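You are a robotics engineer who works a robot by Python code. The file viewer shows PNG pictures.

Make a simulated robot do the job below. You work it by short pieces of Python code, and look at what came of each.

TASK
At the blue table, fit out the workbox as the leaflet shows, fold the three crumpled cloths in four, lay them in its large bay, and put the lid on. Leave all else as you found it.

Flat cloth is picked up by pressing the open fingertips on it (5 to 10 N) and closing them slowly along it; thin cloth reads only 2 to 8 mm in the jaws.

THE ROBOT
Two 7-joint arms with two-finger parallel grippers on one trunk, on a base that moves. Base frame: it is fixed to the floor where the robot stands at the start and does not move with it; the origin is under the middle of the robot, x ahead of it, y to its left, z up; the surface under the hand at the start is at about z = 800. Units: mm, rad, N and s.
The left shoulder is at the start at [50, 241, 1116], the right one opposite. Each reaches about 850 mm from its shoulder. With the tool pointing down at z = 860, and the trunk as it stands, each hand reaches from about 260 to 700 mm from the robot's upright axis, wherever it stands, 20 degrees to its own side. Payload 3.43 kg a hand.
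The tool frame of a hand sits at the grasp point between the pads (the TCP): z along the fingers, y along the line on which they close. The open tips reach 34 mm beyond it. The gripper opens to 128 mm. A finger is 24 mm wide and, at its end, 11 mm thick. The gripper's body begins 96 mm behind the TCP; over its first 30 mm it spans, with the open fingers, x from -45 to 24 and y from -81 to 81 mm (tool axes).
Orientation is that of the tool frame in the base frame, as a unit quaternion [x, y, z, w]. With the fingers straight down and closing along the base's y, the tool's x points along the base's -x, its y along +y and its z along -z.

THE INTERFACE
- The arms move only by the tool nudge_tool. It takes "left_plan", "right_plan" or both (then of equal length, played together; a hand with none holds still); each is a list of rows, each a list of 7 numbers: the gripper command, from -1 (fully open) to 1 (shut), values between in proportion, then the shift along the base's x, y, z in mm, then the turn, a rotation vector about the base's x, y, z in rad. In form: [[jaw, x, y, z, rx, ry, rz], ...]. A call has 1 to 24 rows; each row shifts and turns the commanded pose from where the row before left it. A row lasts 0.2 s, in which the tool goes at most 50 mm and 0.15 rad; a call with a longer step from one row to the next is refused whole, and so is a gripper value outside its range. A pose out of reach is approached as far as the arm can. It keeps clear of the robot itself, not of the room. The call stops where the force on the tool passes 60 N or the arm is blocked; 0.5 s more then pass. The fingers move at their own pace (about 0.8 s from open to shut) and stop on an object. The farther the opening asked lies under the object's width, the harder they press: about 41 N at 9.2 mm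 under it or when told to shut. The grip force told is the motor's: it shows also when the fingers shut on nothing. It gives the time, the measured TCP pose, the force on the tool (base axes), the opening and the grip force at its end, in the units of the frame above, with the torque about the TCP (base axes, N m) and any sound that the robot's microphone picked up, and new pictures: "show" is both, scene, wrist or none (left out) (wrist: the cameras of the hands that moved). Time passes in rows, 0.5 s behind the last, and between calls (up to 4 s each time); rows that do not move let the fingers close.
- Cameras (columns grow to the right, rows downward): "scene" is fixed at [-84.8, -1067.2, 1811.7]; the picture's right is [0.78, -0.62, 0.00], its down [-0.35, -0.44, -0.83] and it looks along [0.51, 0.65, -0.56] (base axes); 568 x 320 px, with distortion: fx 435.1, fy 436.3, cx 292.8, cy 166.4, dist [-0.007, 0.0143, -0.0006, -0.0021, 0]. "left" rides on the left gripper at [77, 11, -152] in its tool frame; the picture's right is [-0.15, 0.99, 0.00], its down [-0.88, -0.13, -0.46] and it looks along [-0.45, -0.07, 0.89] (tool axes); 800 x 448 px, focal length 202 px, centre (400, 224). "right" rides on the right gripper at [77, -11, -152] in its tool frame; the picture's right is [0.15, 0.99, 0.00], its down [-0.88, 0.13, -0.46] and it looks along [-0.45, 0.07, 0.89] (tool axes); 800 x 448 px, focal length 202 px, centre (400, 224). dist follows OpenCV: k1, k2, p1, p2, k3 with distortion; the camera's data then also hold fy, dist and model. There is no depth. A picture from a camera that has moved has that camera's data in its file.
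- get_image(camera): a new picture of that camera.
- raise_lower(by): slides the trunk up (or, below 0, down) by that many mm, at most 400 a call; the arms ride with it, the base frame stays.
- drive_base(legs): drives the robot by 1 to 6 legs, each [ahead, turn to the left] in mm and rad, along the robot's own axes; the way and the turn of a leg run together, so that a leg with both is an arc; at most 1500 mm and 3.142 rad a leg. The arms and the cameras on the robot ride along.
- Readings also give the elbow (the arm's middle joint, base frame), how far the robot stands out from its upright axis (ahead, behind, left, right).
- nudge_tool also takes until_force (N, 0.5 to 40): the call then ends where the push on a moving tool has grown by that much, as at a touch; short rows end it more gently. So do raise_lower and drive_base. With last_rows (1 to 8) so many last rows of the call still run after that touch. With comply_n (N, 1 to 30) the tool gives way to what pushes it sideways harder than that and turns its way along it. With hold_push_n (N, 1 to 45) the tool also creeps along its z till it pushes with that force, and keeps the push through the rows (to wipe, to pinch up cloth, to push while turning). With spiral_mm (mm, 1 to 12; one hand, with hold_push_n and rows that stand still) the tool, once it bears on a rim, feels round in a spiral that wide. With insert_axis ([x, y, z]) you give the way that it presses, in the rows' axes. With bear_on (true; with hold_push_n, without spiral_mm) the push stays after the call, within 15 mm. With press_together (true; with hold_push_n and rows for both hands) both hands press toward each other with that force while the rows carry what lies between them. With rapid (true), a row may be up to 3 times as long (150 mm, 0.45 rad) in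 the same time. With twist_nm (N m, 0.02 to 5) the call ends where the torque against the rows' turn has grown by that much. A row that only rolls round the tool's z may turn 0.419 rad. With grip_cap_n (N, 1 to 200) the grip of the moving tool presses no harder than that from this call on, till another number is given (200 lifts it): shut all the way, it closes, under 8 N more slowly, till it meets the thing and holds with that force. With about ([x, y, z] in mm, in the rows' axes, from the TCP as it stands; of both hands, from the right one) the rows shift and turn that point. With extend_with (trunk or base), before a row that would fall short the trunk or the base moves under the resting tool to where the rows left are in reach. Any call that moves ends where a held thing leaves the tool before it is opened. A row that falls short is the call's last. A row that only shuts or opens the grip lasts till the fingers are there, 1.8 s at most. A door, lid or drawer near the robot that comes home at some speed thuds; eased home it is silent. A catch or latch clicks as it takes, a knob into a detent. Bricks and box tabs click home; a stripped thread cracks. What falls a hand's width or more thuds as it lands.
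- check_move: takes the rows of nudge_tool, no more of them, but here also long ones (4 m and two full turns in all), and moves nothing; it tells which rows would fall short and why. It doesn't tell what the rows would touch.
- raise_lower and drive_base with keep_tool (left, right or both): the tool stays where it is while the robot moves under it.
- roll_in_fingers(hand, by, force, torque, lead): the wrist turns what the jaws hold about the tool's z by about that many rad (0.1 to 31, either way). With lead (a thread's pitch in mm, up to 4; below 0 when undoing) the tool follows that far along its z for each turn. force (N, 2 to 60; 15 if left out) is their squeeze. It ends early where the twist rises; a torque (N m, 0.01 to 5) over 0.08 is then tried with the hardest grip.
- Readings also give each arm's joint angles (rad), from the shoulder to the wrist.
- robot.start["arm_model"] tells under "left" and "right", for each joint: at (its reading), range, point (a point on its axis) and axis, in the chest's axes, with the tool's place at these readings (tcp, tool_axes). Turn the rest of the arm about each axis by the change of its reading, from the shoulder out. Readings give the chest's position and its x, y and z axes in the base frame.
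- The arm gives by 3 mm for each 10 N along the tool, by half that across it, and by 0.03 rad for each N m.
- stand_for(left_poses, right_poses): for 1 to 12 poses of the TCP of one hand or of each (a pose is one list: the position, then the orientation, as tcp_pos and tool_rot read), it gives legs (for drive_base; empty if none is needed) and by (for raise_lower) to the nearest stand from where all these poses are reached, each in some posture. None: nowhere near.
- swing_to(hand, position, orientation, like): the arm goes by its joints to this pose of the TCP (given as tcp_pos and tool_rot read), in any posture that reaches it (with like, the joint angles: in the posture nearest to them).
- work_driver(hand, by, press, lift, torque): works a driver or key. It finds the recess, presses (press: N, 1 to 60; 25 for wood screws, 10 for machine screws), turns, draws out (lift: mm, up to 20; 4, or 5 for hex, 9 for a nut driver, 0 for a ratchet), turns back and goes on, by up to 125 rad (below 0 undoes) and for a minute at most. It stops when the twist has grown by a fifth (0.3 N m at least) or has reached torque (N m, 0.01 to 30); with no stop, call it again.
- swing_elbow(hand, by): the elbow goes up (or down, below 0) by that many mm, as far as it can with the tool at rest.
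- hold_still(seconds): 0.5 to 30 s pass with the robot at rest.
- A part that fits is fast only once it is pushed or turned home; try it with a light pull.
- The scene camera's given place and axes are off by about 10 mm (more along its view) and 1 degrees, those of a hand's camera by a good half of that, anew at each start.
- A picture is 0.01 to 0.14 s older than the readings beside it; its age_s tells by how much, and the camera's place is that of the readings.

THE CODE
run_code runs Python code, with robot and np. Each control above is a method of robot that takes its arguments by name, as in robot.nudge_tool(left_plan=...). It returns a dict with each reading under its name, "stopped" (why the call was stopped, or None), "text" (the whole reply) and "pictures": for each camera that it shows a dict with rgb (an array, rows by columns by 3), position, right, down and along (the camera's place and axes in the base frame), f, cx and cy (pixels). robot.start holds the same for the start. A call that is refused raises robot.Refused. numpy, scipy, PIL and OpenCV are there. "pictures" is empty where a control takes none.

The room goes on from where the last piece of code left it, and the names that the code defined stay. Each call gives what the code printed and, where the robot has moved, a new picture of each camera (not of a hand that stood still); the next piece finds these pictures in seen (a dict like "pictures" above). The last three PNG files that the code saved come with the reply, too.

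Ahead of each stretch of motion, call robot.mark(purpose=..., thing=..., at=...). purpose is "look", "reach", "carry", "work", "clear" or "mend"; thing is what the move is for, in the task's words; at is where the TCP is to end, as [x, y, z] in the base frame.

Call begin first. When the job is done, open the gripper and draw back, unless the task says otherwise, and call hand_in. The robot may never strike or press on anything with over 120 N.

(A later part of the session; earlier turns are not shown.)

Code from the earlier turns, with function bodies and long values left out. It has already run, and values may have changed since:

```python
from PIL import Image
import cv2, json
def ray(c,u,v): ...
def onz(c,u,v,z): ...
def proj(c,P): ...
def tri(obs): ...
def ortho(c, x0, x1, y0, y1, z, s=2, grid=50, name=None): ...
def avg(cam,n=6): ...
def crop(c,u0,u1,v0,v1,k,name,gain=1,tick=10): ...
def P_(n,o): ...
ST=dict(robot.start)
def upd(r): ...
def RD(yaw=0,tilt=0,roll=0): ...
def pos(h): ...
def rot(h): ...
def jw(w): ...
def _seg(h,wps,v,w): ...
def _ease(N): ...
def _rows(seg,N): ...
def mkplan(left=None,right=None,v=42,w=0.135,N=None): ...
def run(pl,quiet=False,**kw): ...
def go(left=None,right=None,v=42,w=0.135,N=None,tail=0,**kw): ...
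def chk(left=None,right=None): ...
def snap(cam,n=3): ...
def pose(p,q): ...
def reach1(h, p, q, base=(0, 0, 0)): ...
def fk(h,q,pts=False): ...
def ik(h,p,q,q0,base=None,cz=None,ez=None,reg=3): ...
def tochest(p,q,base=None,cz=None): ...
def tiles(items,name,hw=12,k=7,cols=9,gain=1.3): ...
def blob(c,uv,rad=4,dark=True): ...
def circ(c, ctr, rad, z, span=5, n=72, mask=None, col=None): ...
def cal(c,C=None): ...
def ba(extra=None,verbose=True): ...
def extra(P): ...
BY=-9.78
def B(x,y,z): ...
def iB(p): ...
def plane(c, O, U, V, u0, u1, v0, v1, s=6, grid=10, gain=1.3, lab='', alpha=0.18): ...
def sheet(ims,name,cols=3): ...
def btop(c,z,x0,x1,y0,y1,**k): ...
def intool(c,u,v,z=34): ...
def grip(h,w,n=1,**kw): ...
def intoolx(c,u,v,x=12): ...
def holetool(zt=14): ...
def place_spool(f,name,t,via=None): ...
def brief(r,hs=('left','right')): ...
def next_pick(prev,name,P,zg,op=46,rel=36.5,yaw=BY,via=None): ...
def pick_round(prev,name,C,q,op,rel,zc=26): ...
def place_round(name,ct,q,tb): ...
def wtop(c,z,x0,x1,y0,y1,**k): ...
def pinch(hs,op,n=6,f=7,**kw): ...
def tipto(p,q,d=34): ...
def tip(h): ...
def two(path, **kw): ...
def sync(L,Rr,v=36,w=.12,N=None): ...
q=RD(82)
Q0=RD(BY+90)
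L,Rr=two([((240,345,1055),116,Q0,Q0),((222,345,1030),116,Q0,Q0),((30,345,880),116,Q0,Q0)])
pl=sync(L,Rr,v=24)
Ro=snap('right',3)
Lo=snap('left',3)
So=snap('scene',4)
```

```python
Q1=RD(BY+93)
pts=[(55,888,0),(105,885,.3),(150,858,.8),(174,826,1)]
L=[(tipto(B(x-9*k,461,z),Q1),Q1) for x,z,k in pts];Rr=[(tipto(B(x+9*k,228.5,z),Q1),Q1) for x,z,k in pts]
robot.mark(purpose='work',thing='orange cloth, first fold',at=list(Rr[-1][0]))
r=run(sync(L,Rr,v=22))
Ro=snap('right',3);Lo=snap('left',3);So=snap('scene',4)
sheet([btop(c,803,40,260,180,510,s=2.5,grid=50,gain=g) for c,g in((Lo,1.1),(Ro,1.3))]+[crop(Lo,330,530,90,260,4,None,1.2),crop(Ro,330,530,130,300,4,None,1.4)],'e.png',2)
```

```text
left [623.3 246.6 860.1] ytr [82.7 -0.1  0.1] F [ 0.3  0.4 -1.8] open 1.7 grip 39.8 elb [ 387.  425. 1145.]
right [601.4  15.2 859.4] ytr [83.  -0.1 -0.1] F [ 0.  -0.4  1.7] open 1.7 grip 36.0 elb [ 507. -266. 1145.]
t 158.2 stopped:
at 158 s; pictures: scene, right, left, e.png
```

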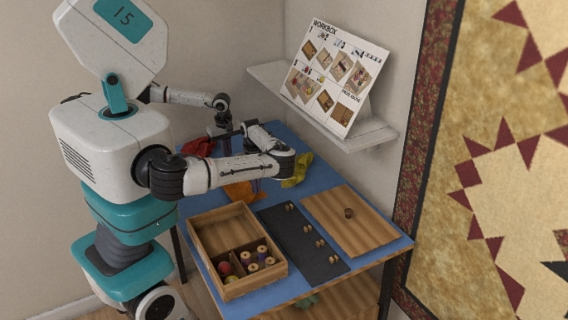

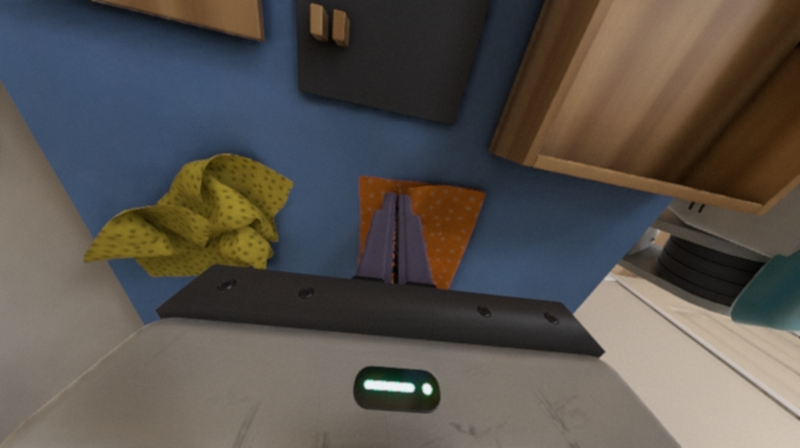

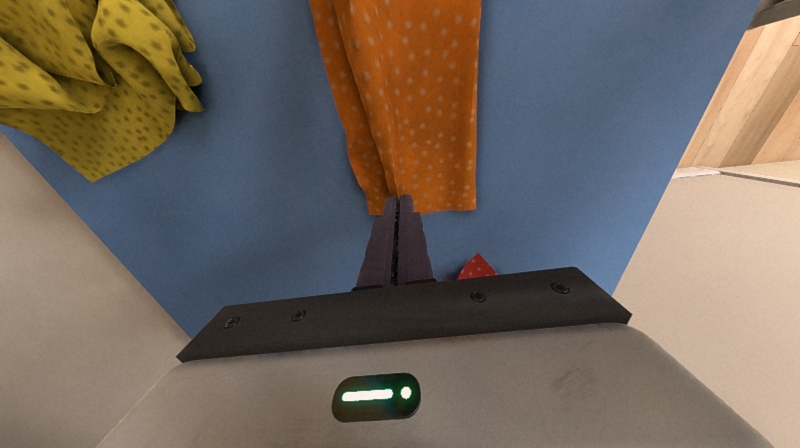

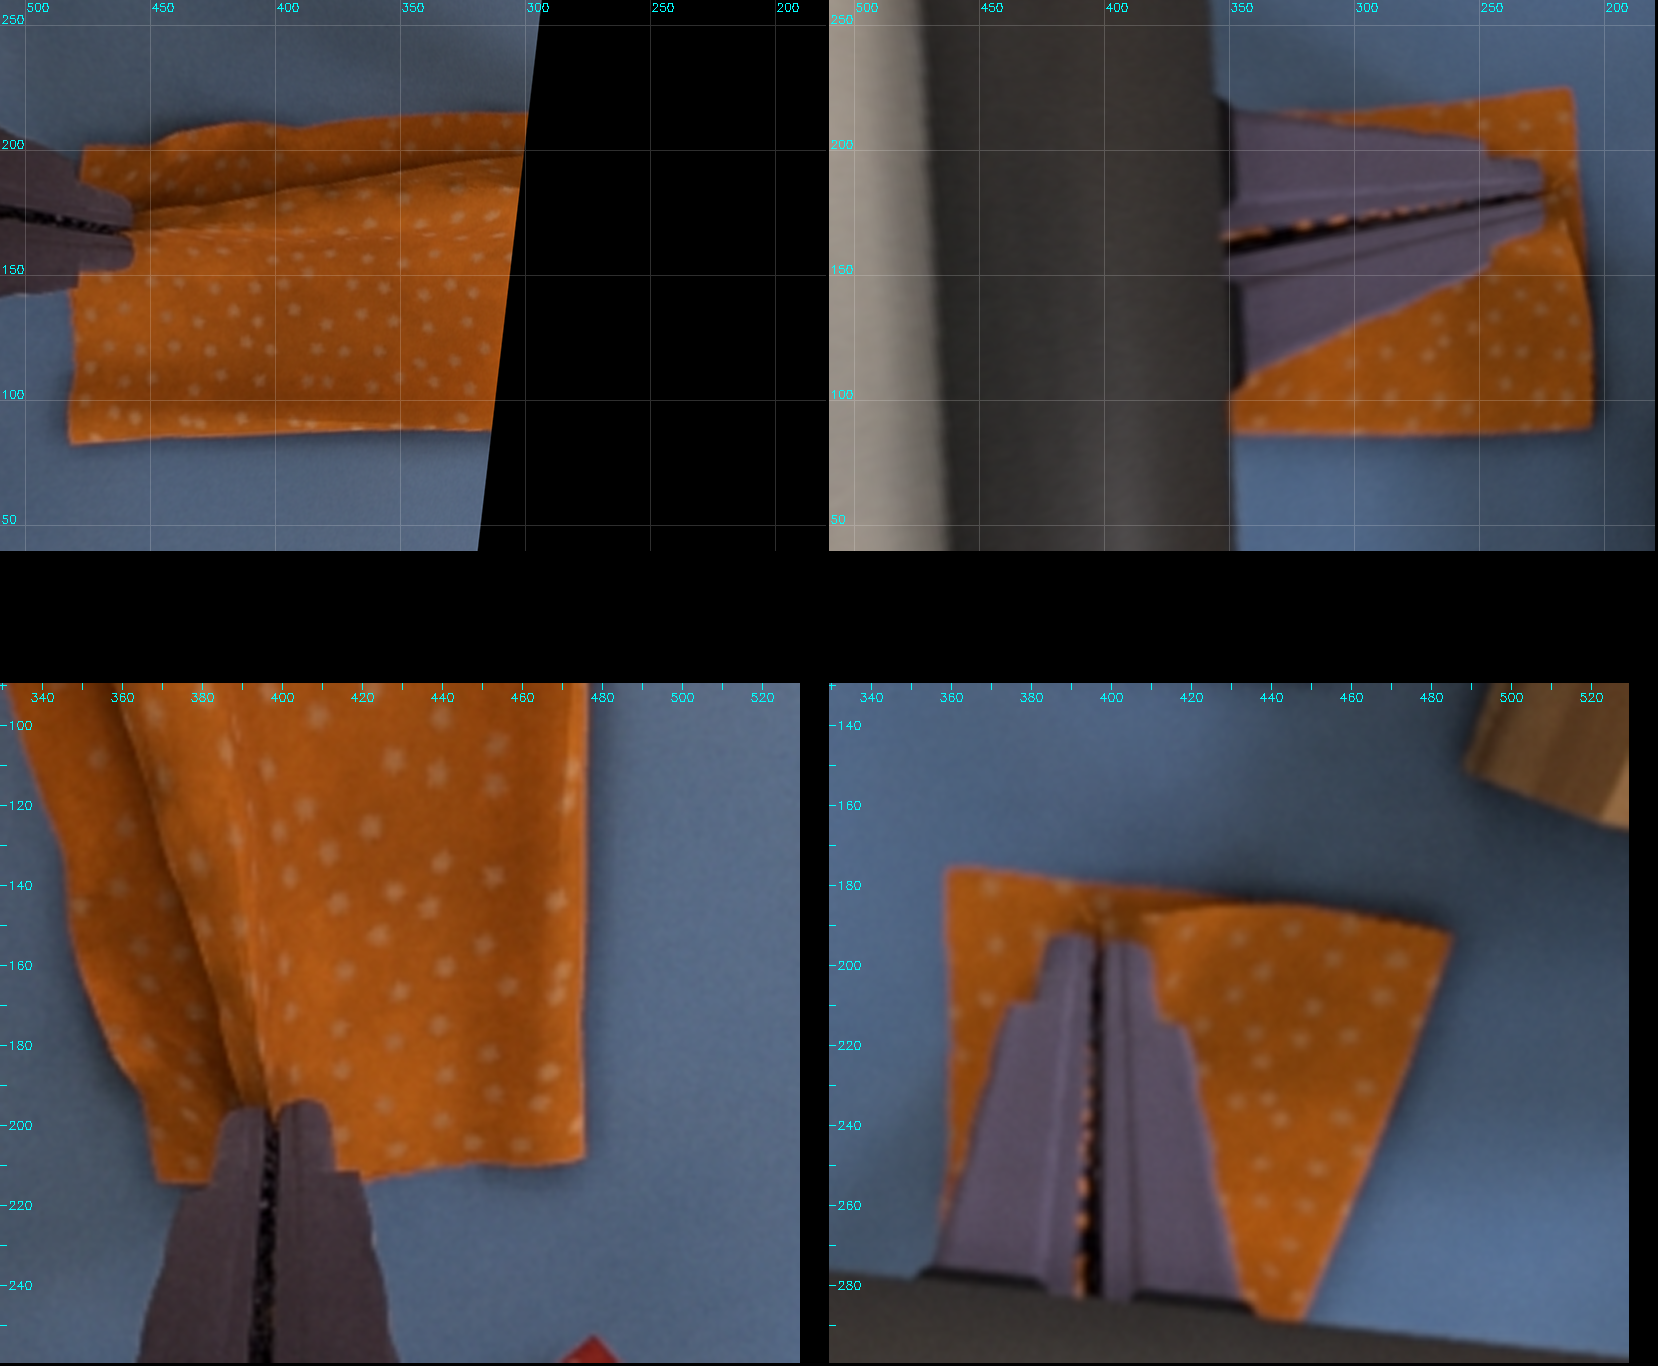

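```python
L=[(tipto(B(162,461,810),Q1),Q1)];Rr=[(tipto(B(185,228.5,810),Q1),Q1)]
r=run(sync(L,Rr,N=3),quiet=True)
robot.mark(purpose='clear',thing='orange cloth',at=list(B(170,228,910)))
r=run({h+'_plan':[[jw(w),0,0,0,0,0,0] for w in(14,30,50)] for h in('left','right')},quiet=True)
L=[(pos('left')+[0,0,30],None,50),(B(150,455,925),RD(BY+90),50)];Rr=[(pos('right')+[0,0,30],None,50),(B(160,225,915),RD(BY+90),50)]
r=run(sync(L,Rr,v=25))
Ro=snap('right',3);Lo=snap('left',3);So=snap('scene',4)
sheet([btop(c,805,40,260,180,510,s=2.5,grid=50,gain=g) for c,g in((Lo,1.1),(Ro,1.3))]+[crop(Lo,320,520,0,240,3,None,1.2),crop(Ro,330,530,130,300,4,None,1.4)],'a.png',2)
```

```text
left [607.2 243.6 925.2] ytr [80.1 -0.   0.5] F [-0.1  1.  -1.5] open 49.8 grip 0.0 elb [ 382.  440. 1173.]
right [577.6  14.4 914.4] ytr [80.  -0.1 -0.1] F [ 0.4  1.4 -0.5] open 49.8 grip 0.0 elb [ 509. -278. 1166.]
t 161.9 stopped:
at 162 s; pictures: scene, right, left, a.png
```

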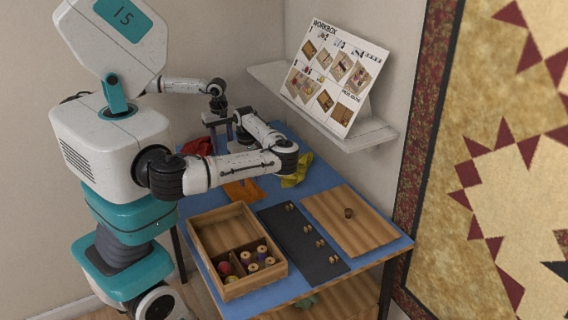

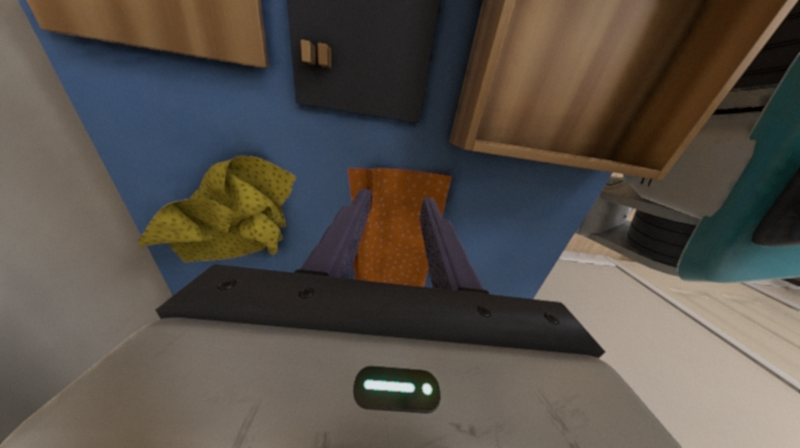

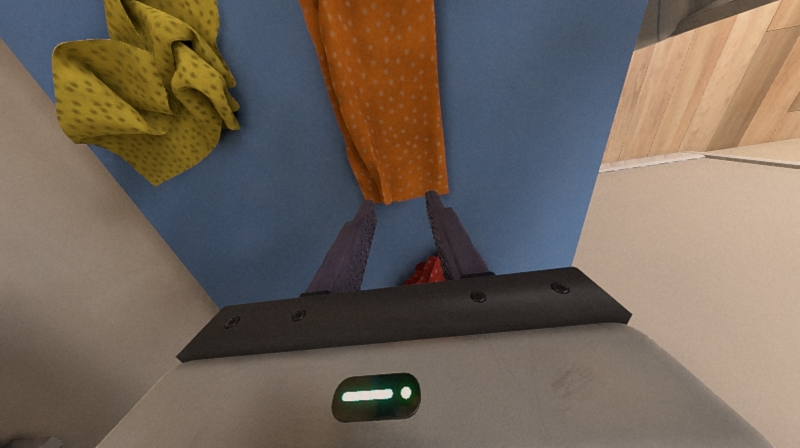

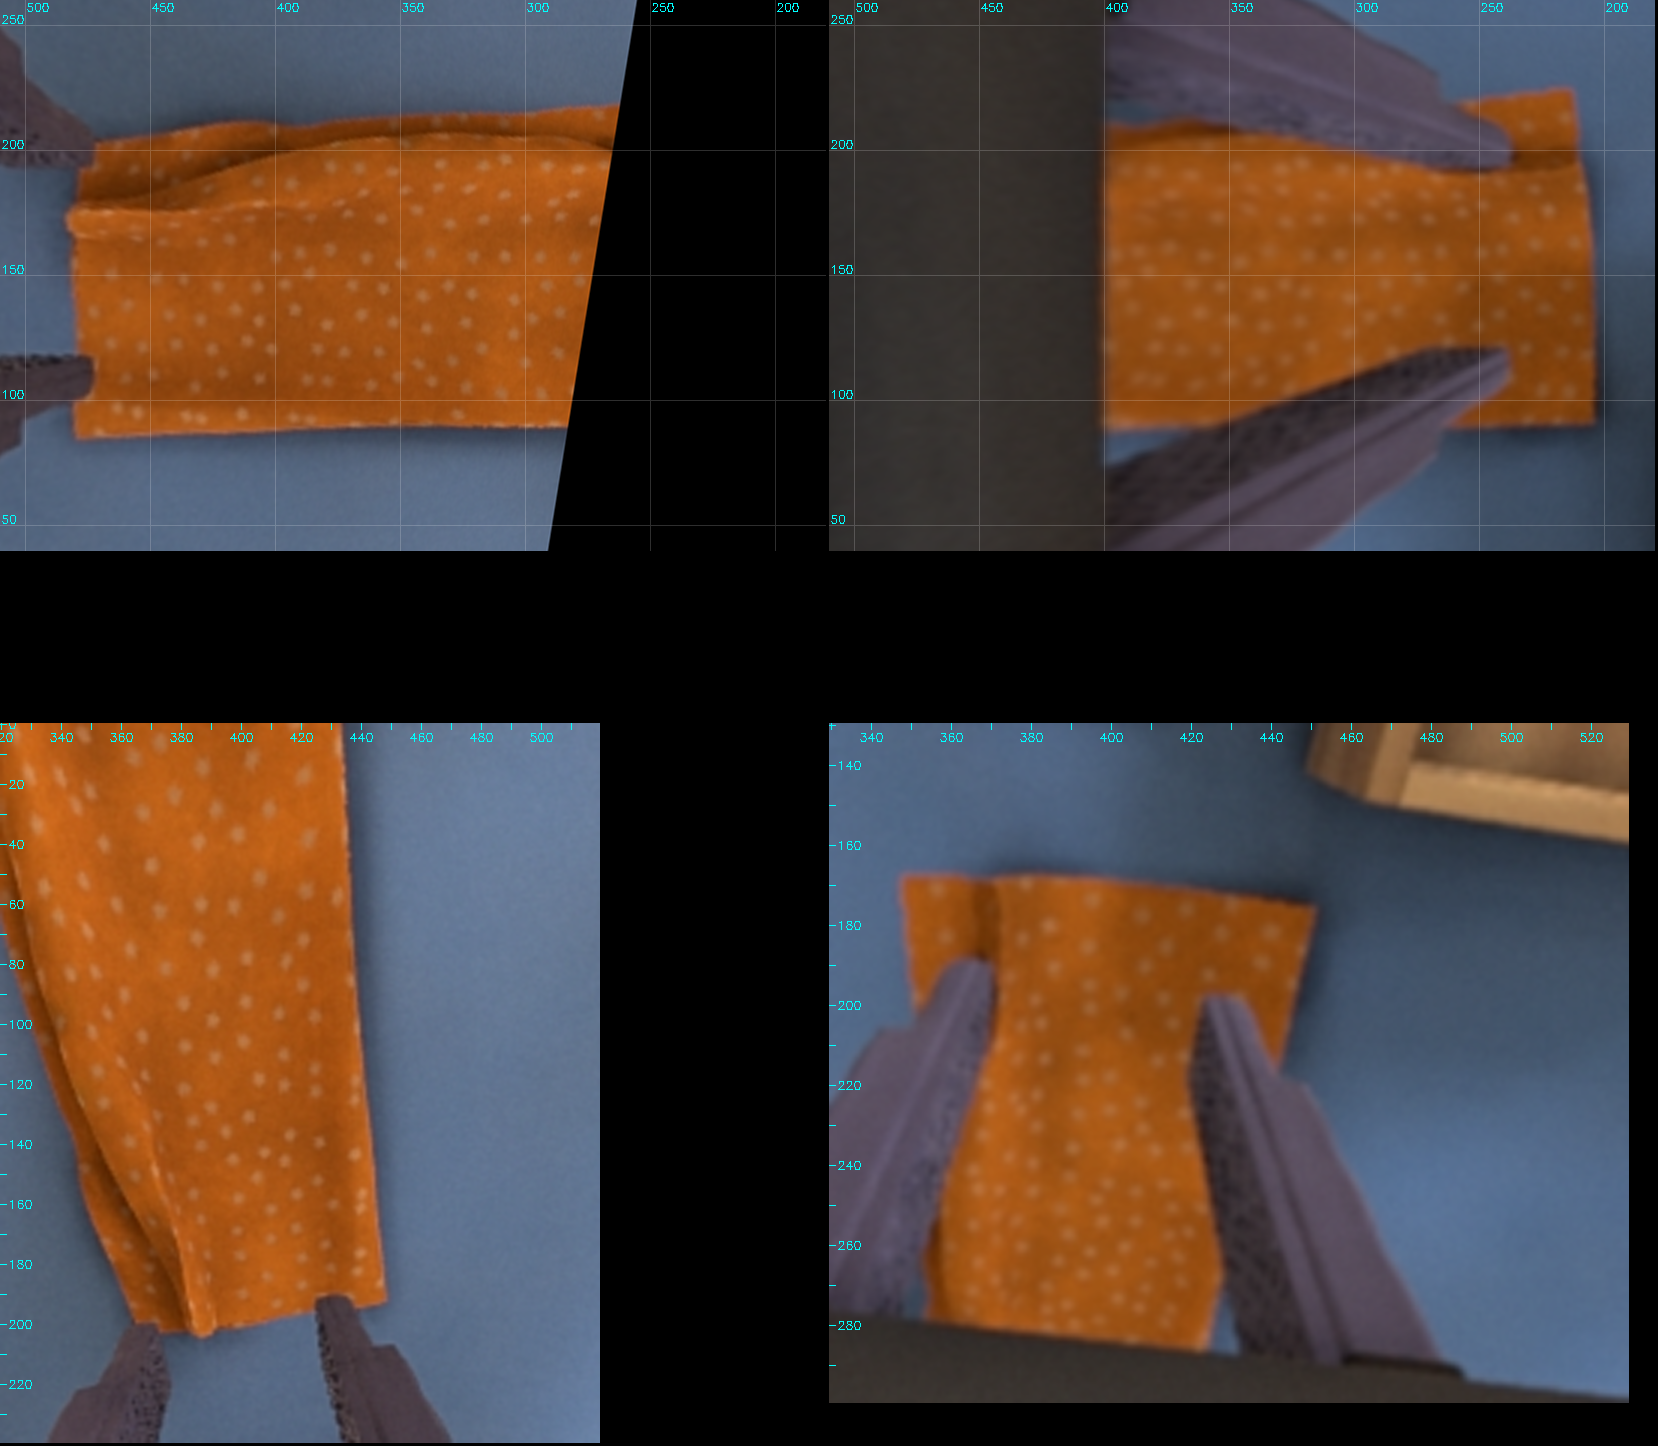

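```python
Ro=snap('right',8);Lo=snap('left',8);So=snap('scene',8)
def enh(im,k=2.2):
    g=im.astype(np.float32);m=cv2.GaussianBlur(g,(0,0),25);return np.clip(m+(g-m)*k,0,255).astype(np.uint8)
sheet([enh(crop(Lo,340,420,120,215,9,None,1.2)),enh(crop(Ro,335,415,155,250,9,None,1.4))],'a.png',2)
sheet([enh(crop(So,215,275,170,210,16,None,1.4),1.6)],'b.png')
```

```text
at 162 s; pictures: a.png, b.png
```

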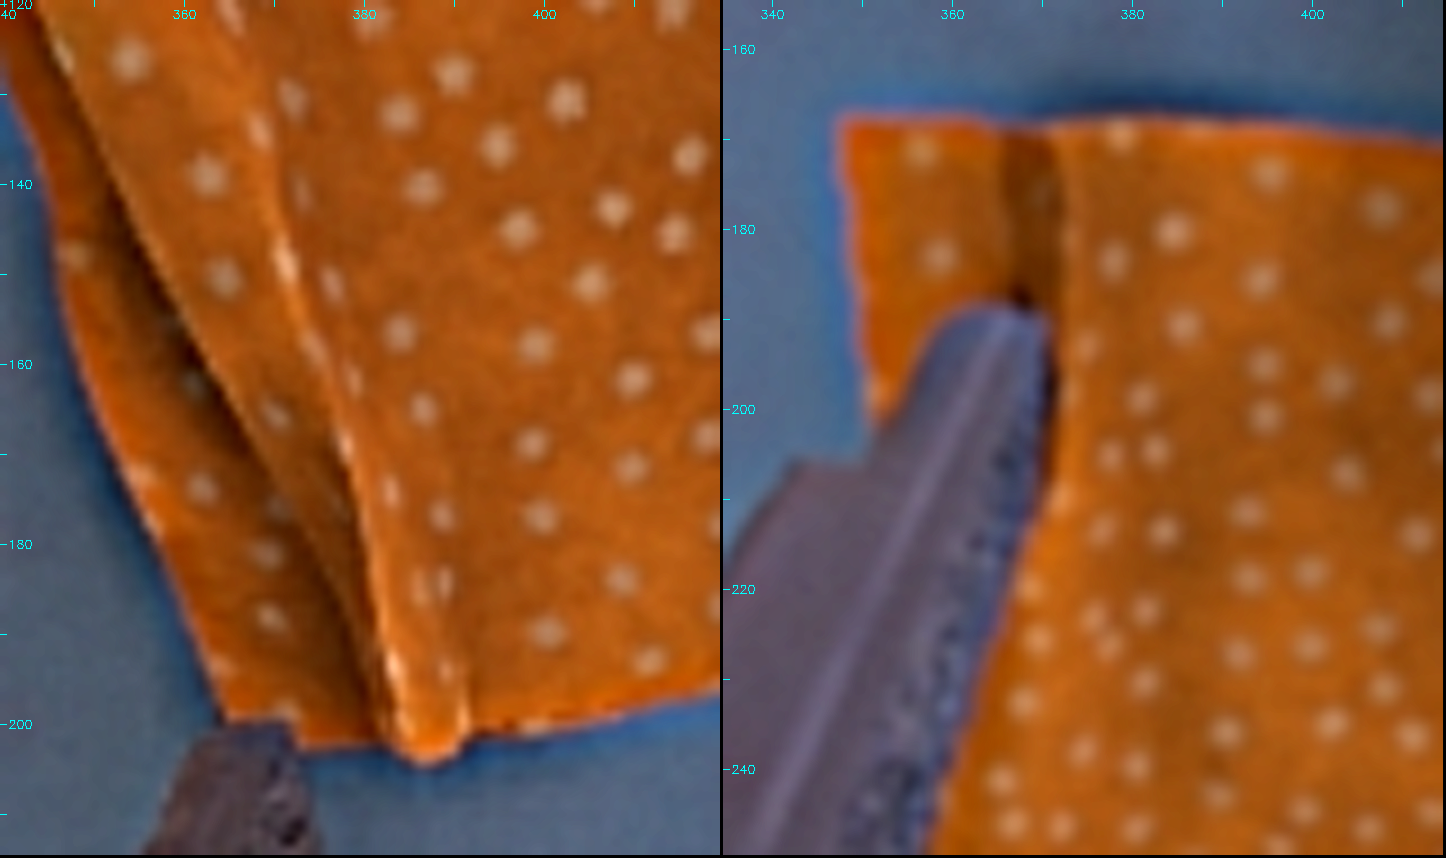

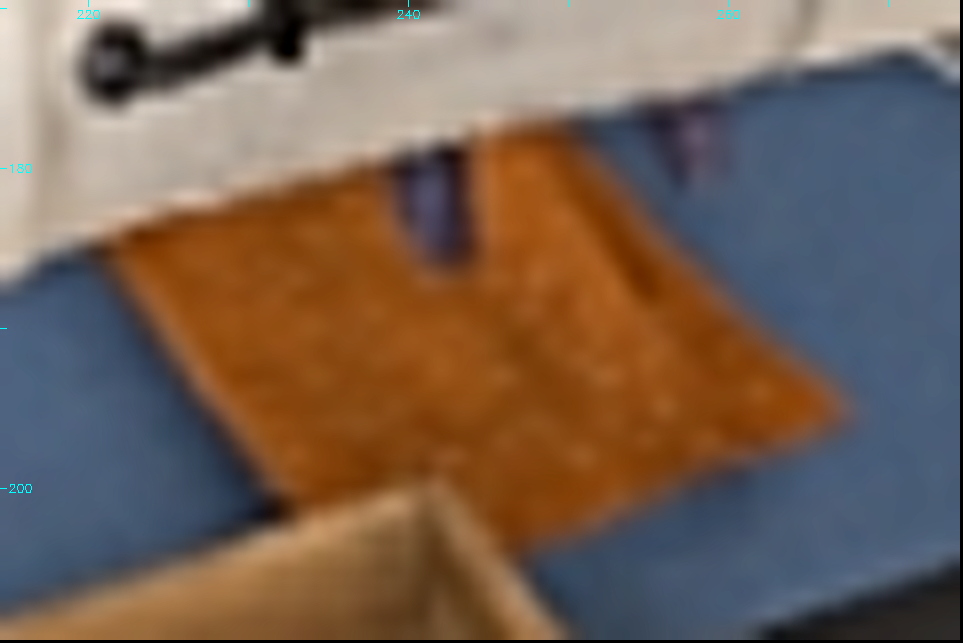

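```python
robot.mark(purpose='mend',thing='orange cloth, curled corners',at=list(B(186,226,839)))
L=[(B(170,463,870),Q1,34),(B(170,463,839.5),Q1,34)];Rr=[(B(186,226,870),Q1,38),(B(186,226,839),Q1,38)]
r=run(sync(L,Rr,v=24),quiet=True)
r=run({h+'_plan':[[jw(w),0,0,0,0,0,0] for w in(24,12,0,0)] for h in('left','right')})
L=[(B(169,463,866),Q1,0)];Rr=[(B(187,226,866),Q1,0)]
r=run(sync(L,Rr,N=3))
Ro=snap('right',2);Lo=snap('left',2)
sheet([btop(c,805,40,260,180,510,s=2.5,grid=50,gain=g) for c,g in((Lo,1.1),(Ro,1.3))],'a.png',2)
```

```text
left [628.2 247.9 840.2] ytr [83.1 -0.2 -0.3] F [ 0.7  1.7 -0.4] open 2.0 grip 41.0 elb [ 387.  421. 1134.]
right [603.9  11.8 839.9] ytr [83.4 -0.   0.2] F [-0.2  0.2  1.1] open 2.0 grip 41.0 elb [ 505. -266. 1135.]
t 165.5 stopped:  
left [626.7 247.5 865.9] ytr [83.1  0.2  0. ] F [ 1.   0.6 -2.7] open 2.0 grip 41.1 elb [ 388.  424. 1146.]
right [604.   11.4 865. ] ytr [83.2  0.1 -0.1] F [-0.8  0.9 -0.9] open 2.0 grip 41.0 elb [ 507. -270. 1146.]
t 166.5 stopped:
at 167 s; pictures: scene, right, left, a.png
```

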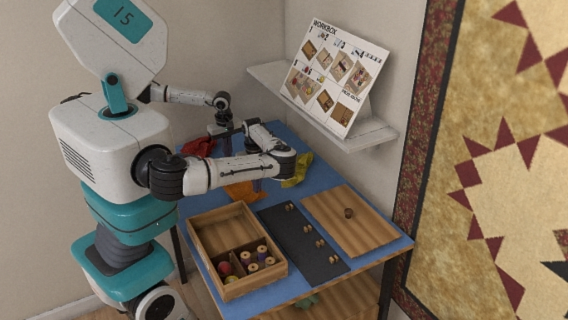

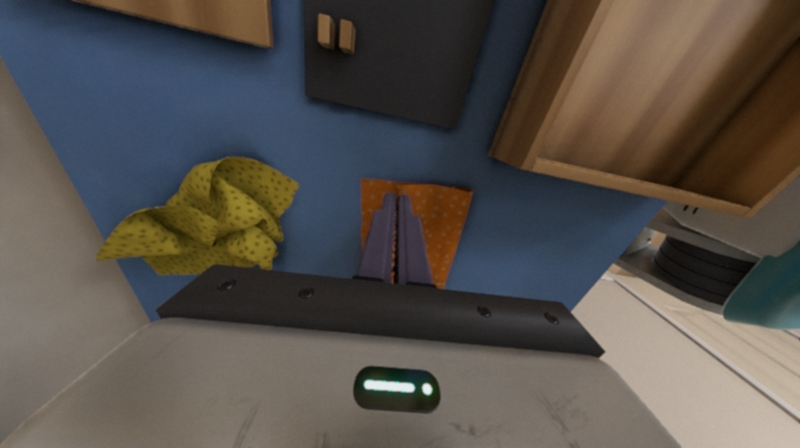

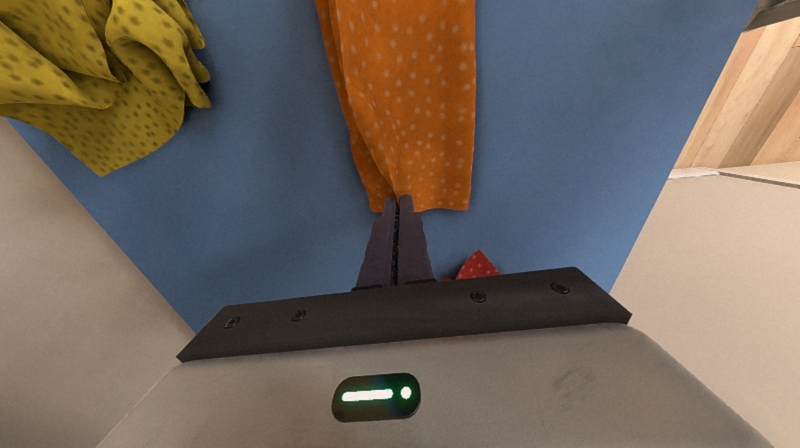

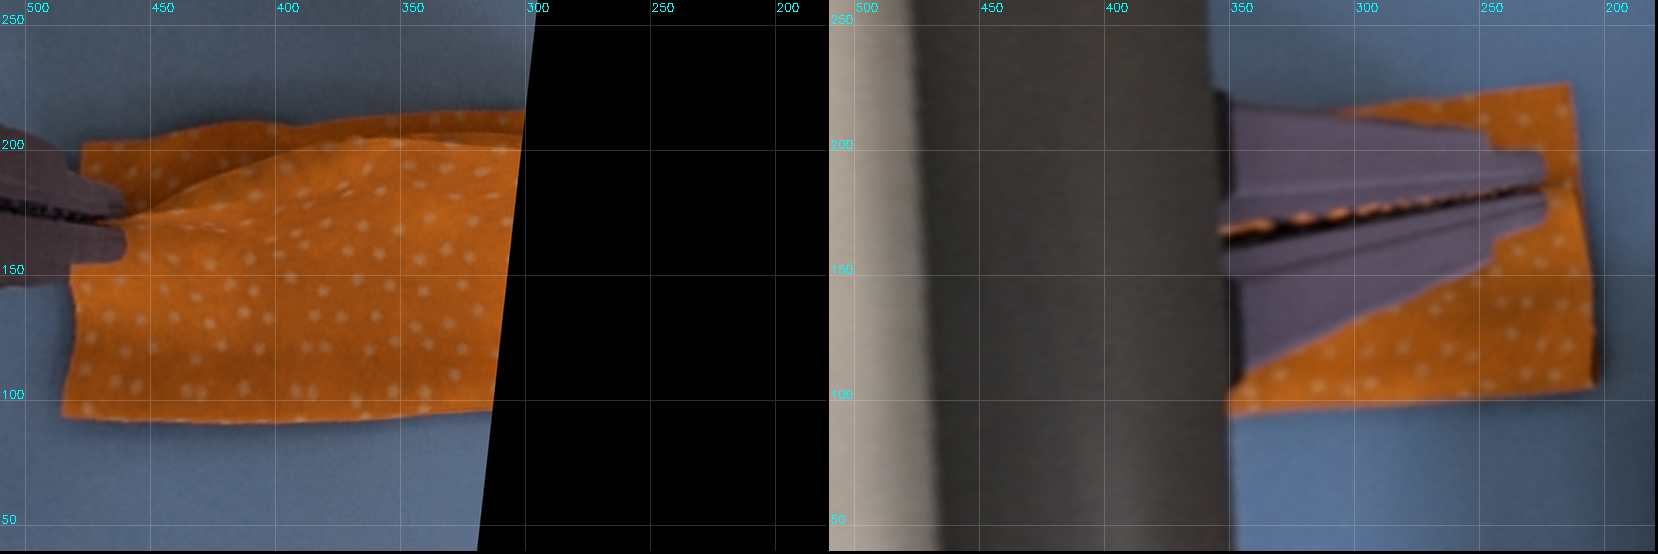

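```python
robot.mark(purpose='clear',thing='orange cloth',at=list(B(160,225,920)))
r=run({h+'_plan':[[jw(64),0,0,0,0,0,0]]*2 for h in('left','right')},quiet=True)
L=[(B(152,455,915),RD(BY+90),64)];Rr=[(B(160,215,920),RD(BY+90),64)]
r=run(sync(L,Rr,v=25))
Ro=snap('right',3);Lo=snap('left',3);So=snap('scene',4)
sheet([enh(btop(c,805,40,260,180,510,s=2.5,grid=50,gain=g),1.5) for c,g in((Lo,1.1),(Ro,1.3))]+[enh(crop(Lo,320,480,80,240,4,None,1.2)),enh(crop(Ro,330,490,140,300,4,None,1.4))],'a.png',2)
```

```text
left [609.1 242.4 914.8] ytr [80.5  0.1 -0.2] F [-0.6  1.9 -2.2] open 63.7 grip 0.0 elb [ 382.1  439.  1172. ]
right [577.1   4.6 920.9] ytr [80.   0.  -0.3] F [0.9 0.9 0.4] open 64.4 grip 0.0 elb [ 508. -288. 1170.]
t 169.2 stopped:
at 169 s; pictures: scene, right, left, a.png
```

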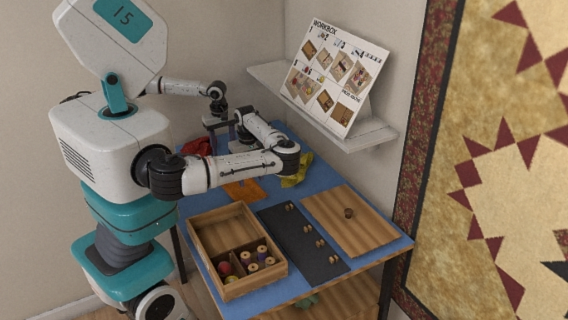

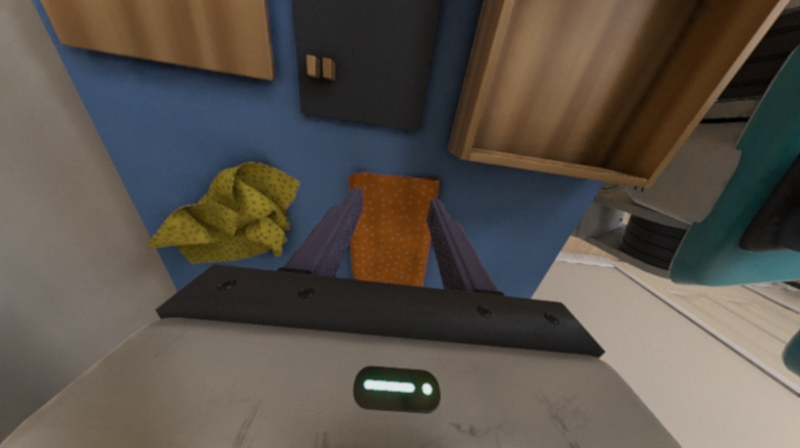

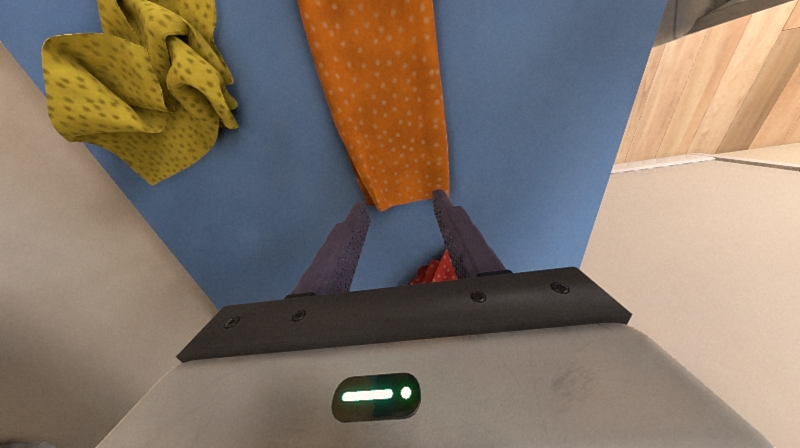

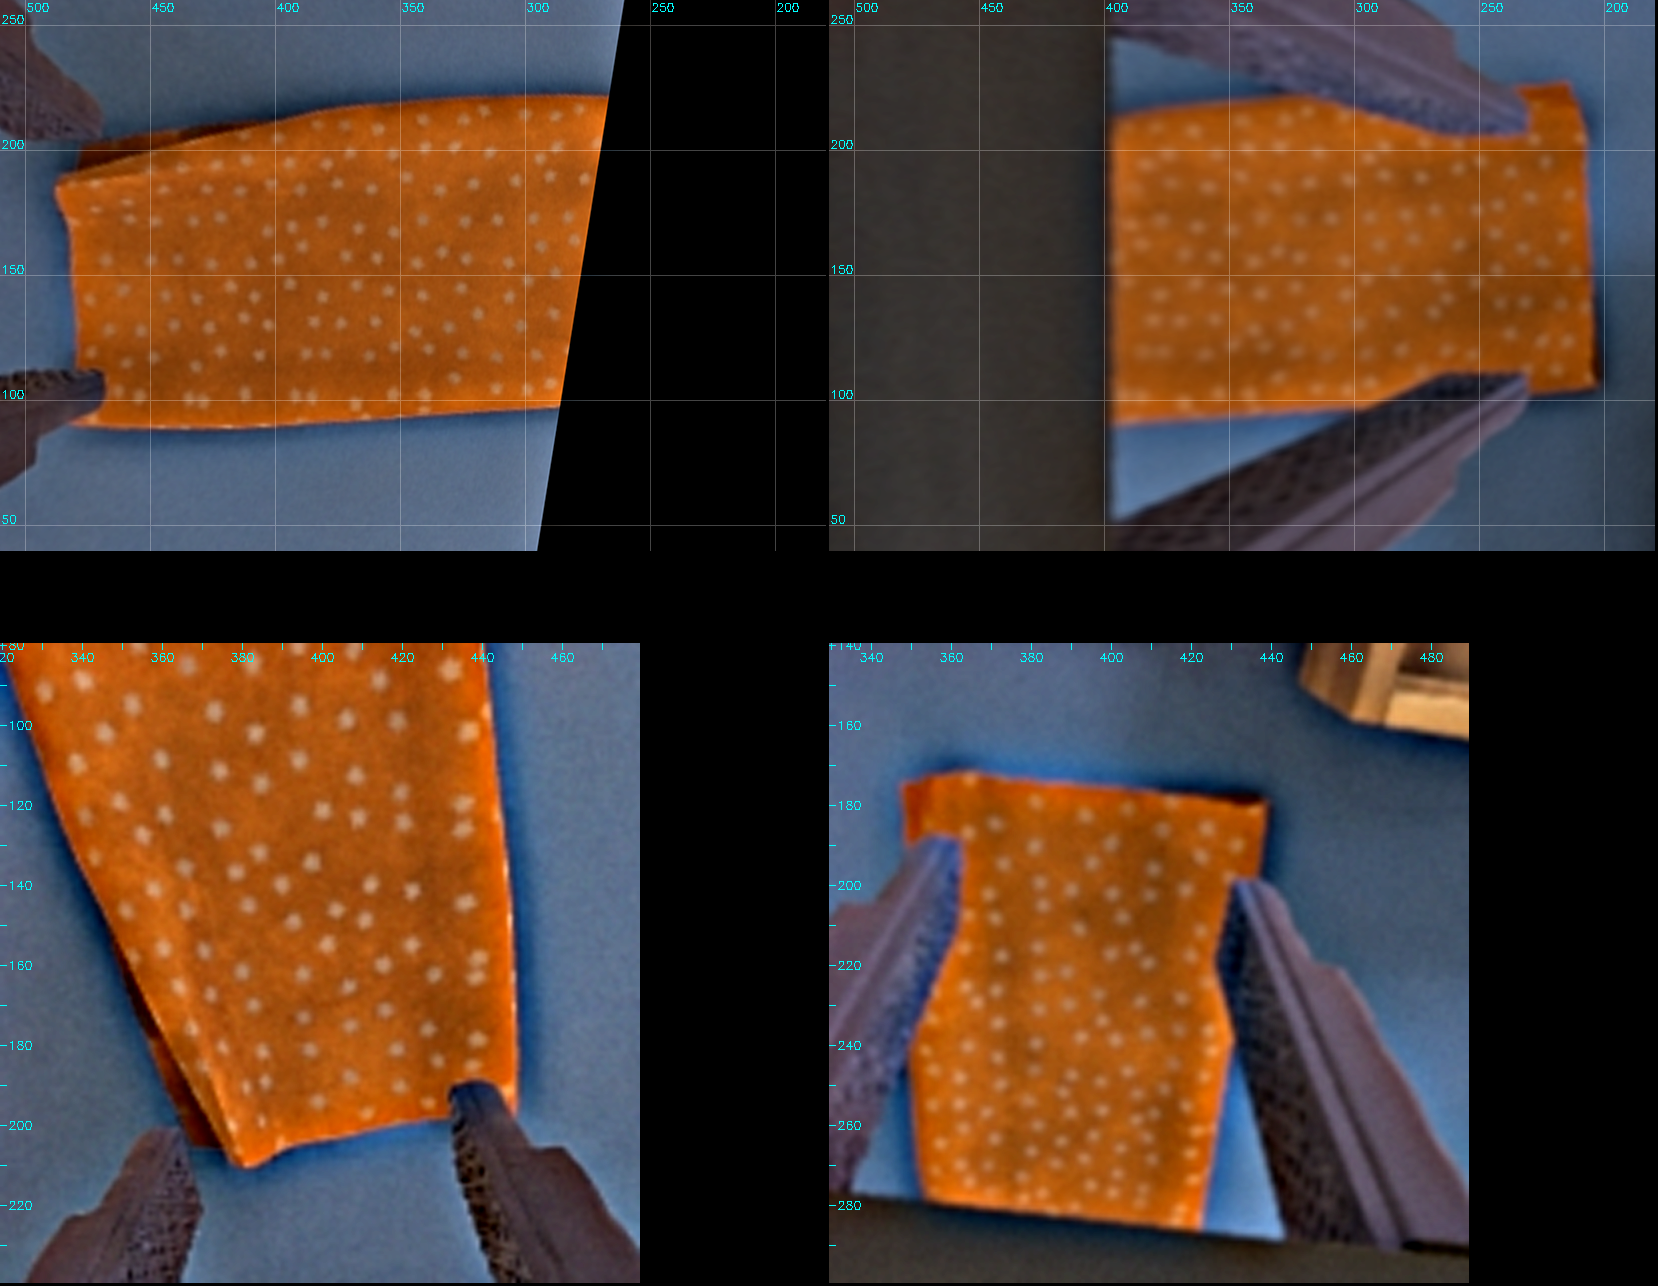

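```python
qm=RD(BY+183.7)
robot.mark(purpose='reach',thing='orange cloth, second fold',at=list(B(156,344,837)))
qo=RD(80,25)
L=[(B(155,370,905),RD(BY+165),52),(B(156,344,880),qm,52),(B(156,344,842),qm,52)]
Rr=[(B(160,110,950),RD(80,18),44),(B(160,95,955),qo,44),(B(160,95,955),qo,44)]
pl=sync(L,Rr,v=30,w=.14);print(len(pl['left_plan']),robot.check_move(**pl)['text'])
r=run(pl,quiet=True)
r=pinch(['left'],52,n=8,f=8)
Ro=snap('right',3);Lo=snap('left',3);So=snap('scene',4)
sheet([enh(crop(Lo,240,560,90,290,3,None,1.2),1.5),enh(crop(Ro,320,480,120,270,4,None,1.4),1.5),enh(crop(So,210,280,150,210,10,None,1.4),1.5)],'a.png',2)
```

```text
15 every row is in reach
left [595.2 133.  835.6] ytr [173.8  -0.2   0.3] F [-1.3  1.4  8.6] open 2.6 grip 33.9 elb [ 410.  367. 1116.]
t 175.5 stopped:
at 176 s; pictures: scene, right, left, a.png
```

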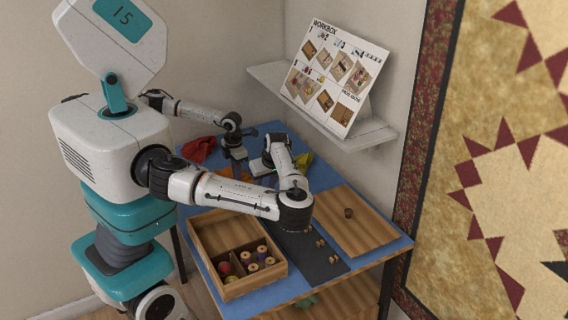

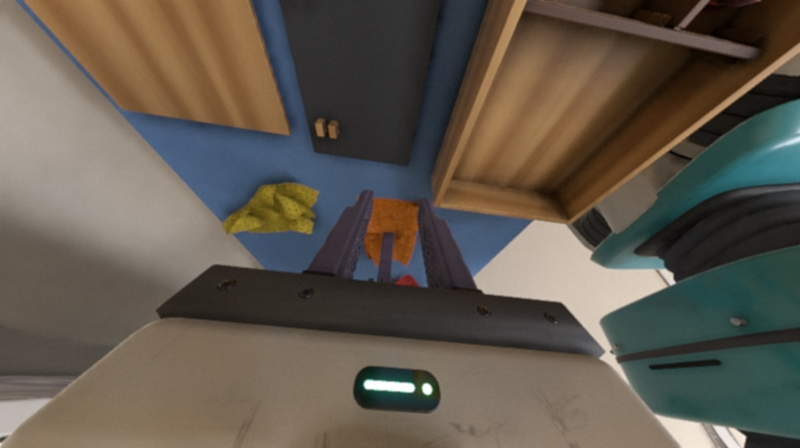

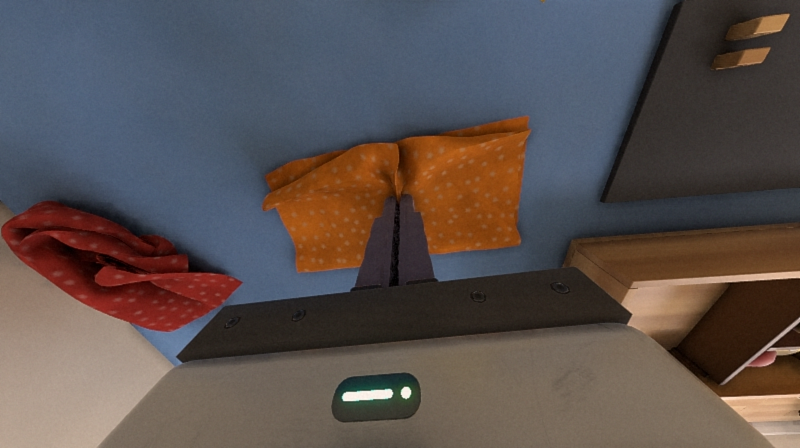

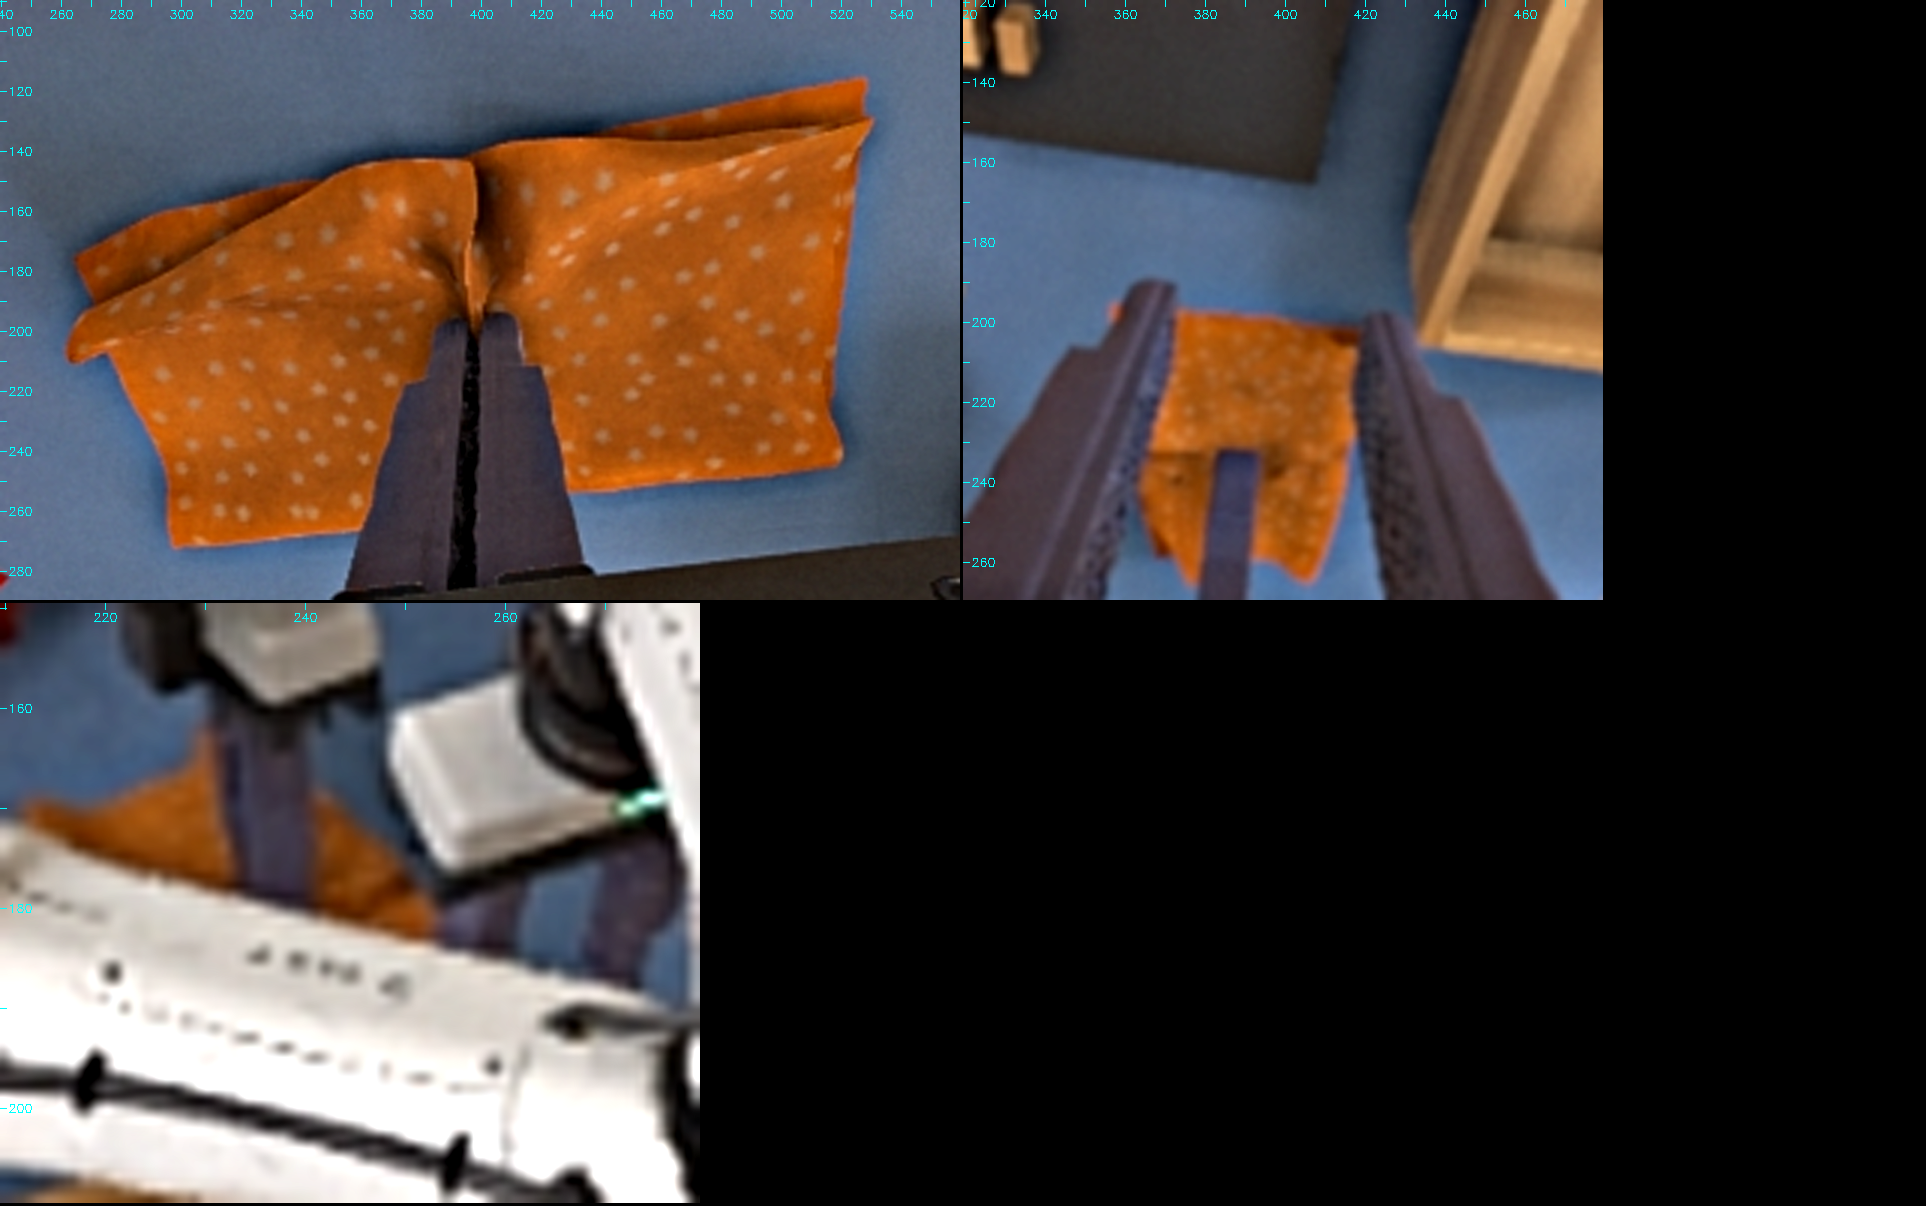

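```python
Image.fromarray(enh(btop(Lo,803,60,260,180,510,s=4,grid=25,gain=1.2),1.5)).save('a.png')
```

```text
at 176 s; pictures: a.png
```

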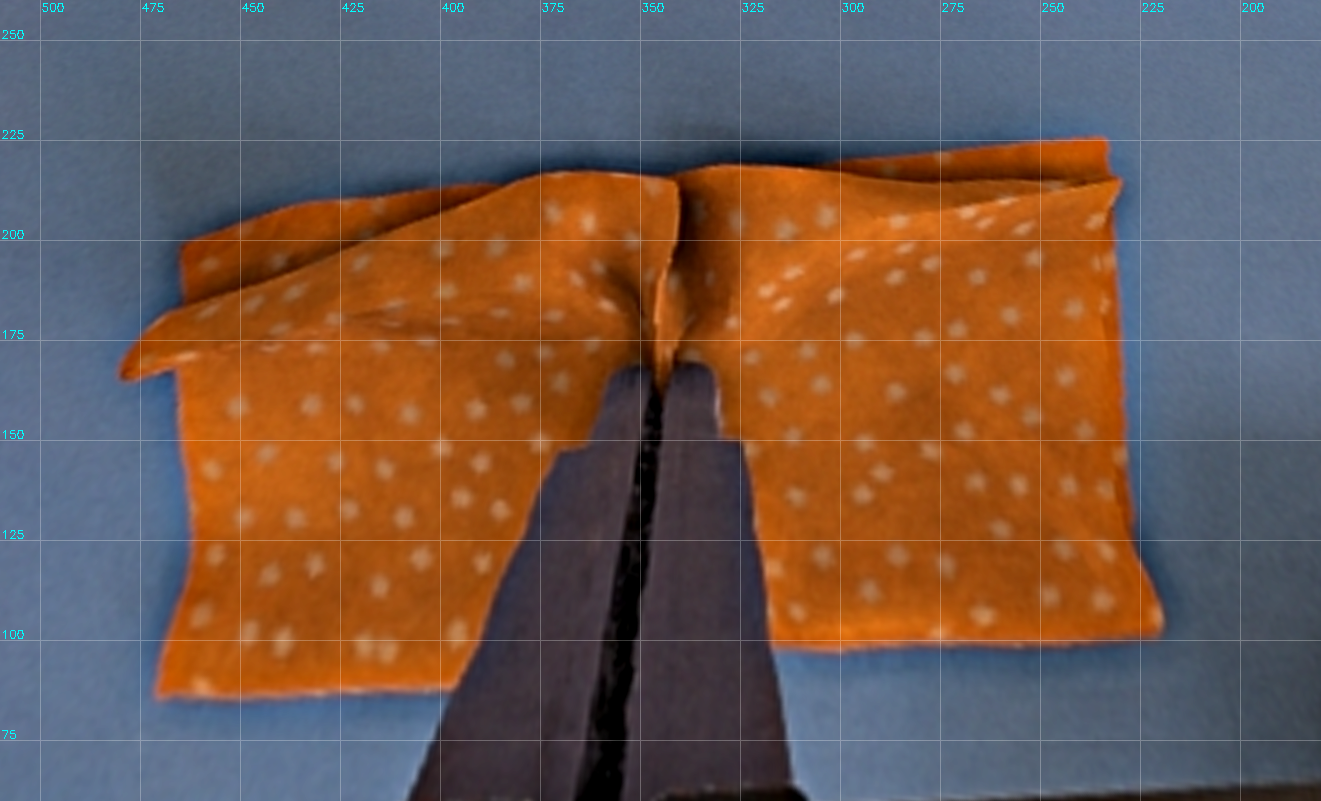

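```python
robot.mark(purpose='work',thing='orange cloth, second fold',at=list(B(140,344,990)))
r=go(left=[(B(156,344,900),None,0),(B(140,340,990),RD(BY+180),0)],v=20)
Ro=snap('right',1);Lo=snap('left',1);So=snap('scene',1)
sheet([enh(crop(Lo,300,500,100,290,4,None,1.2),1.5),enh(crop(Ro,320,480,160,290,5,None,1.4),1.5),enh(crop(So,200,280,130,210,10,None,1.4),1.5)],'a.png',3)
```

```text
left [577.7 131.8 985.6] ytr [170.5   0.4  -0.3] F [ 0.5  0.8 -2.8] open 2.6 grip 33.6 elb [ 418.  382. 1186.]
t 178.0 stopped:
at 178 s; pictures: scene, left
```

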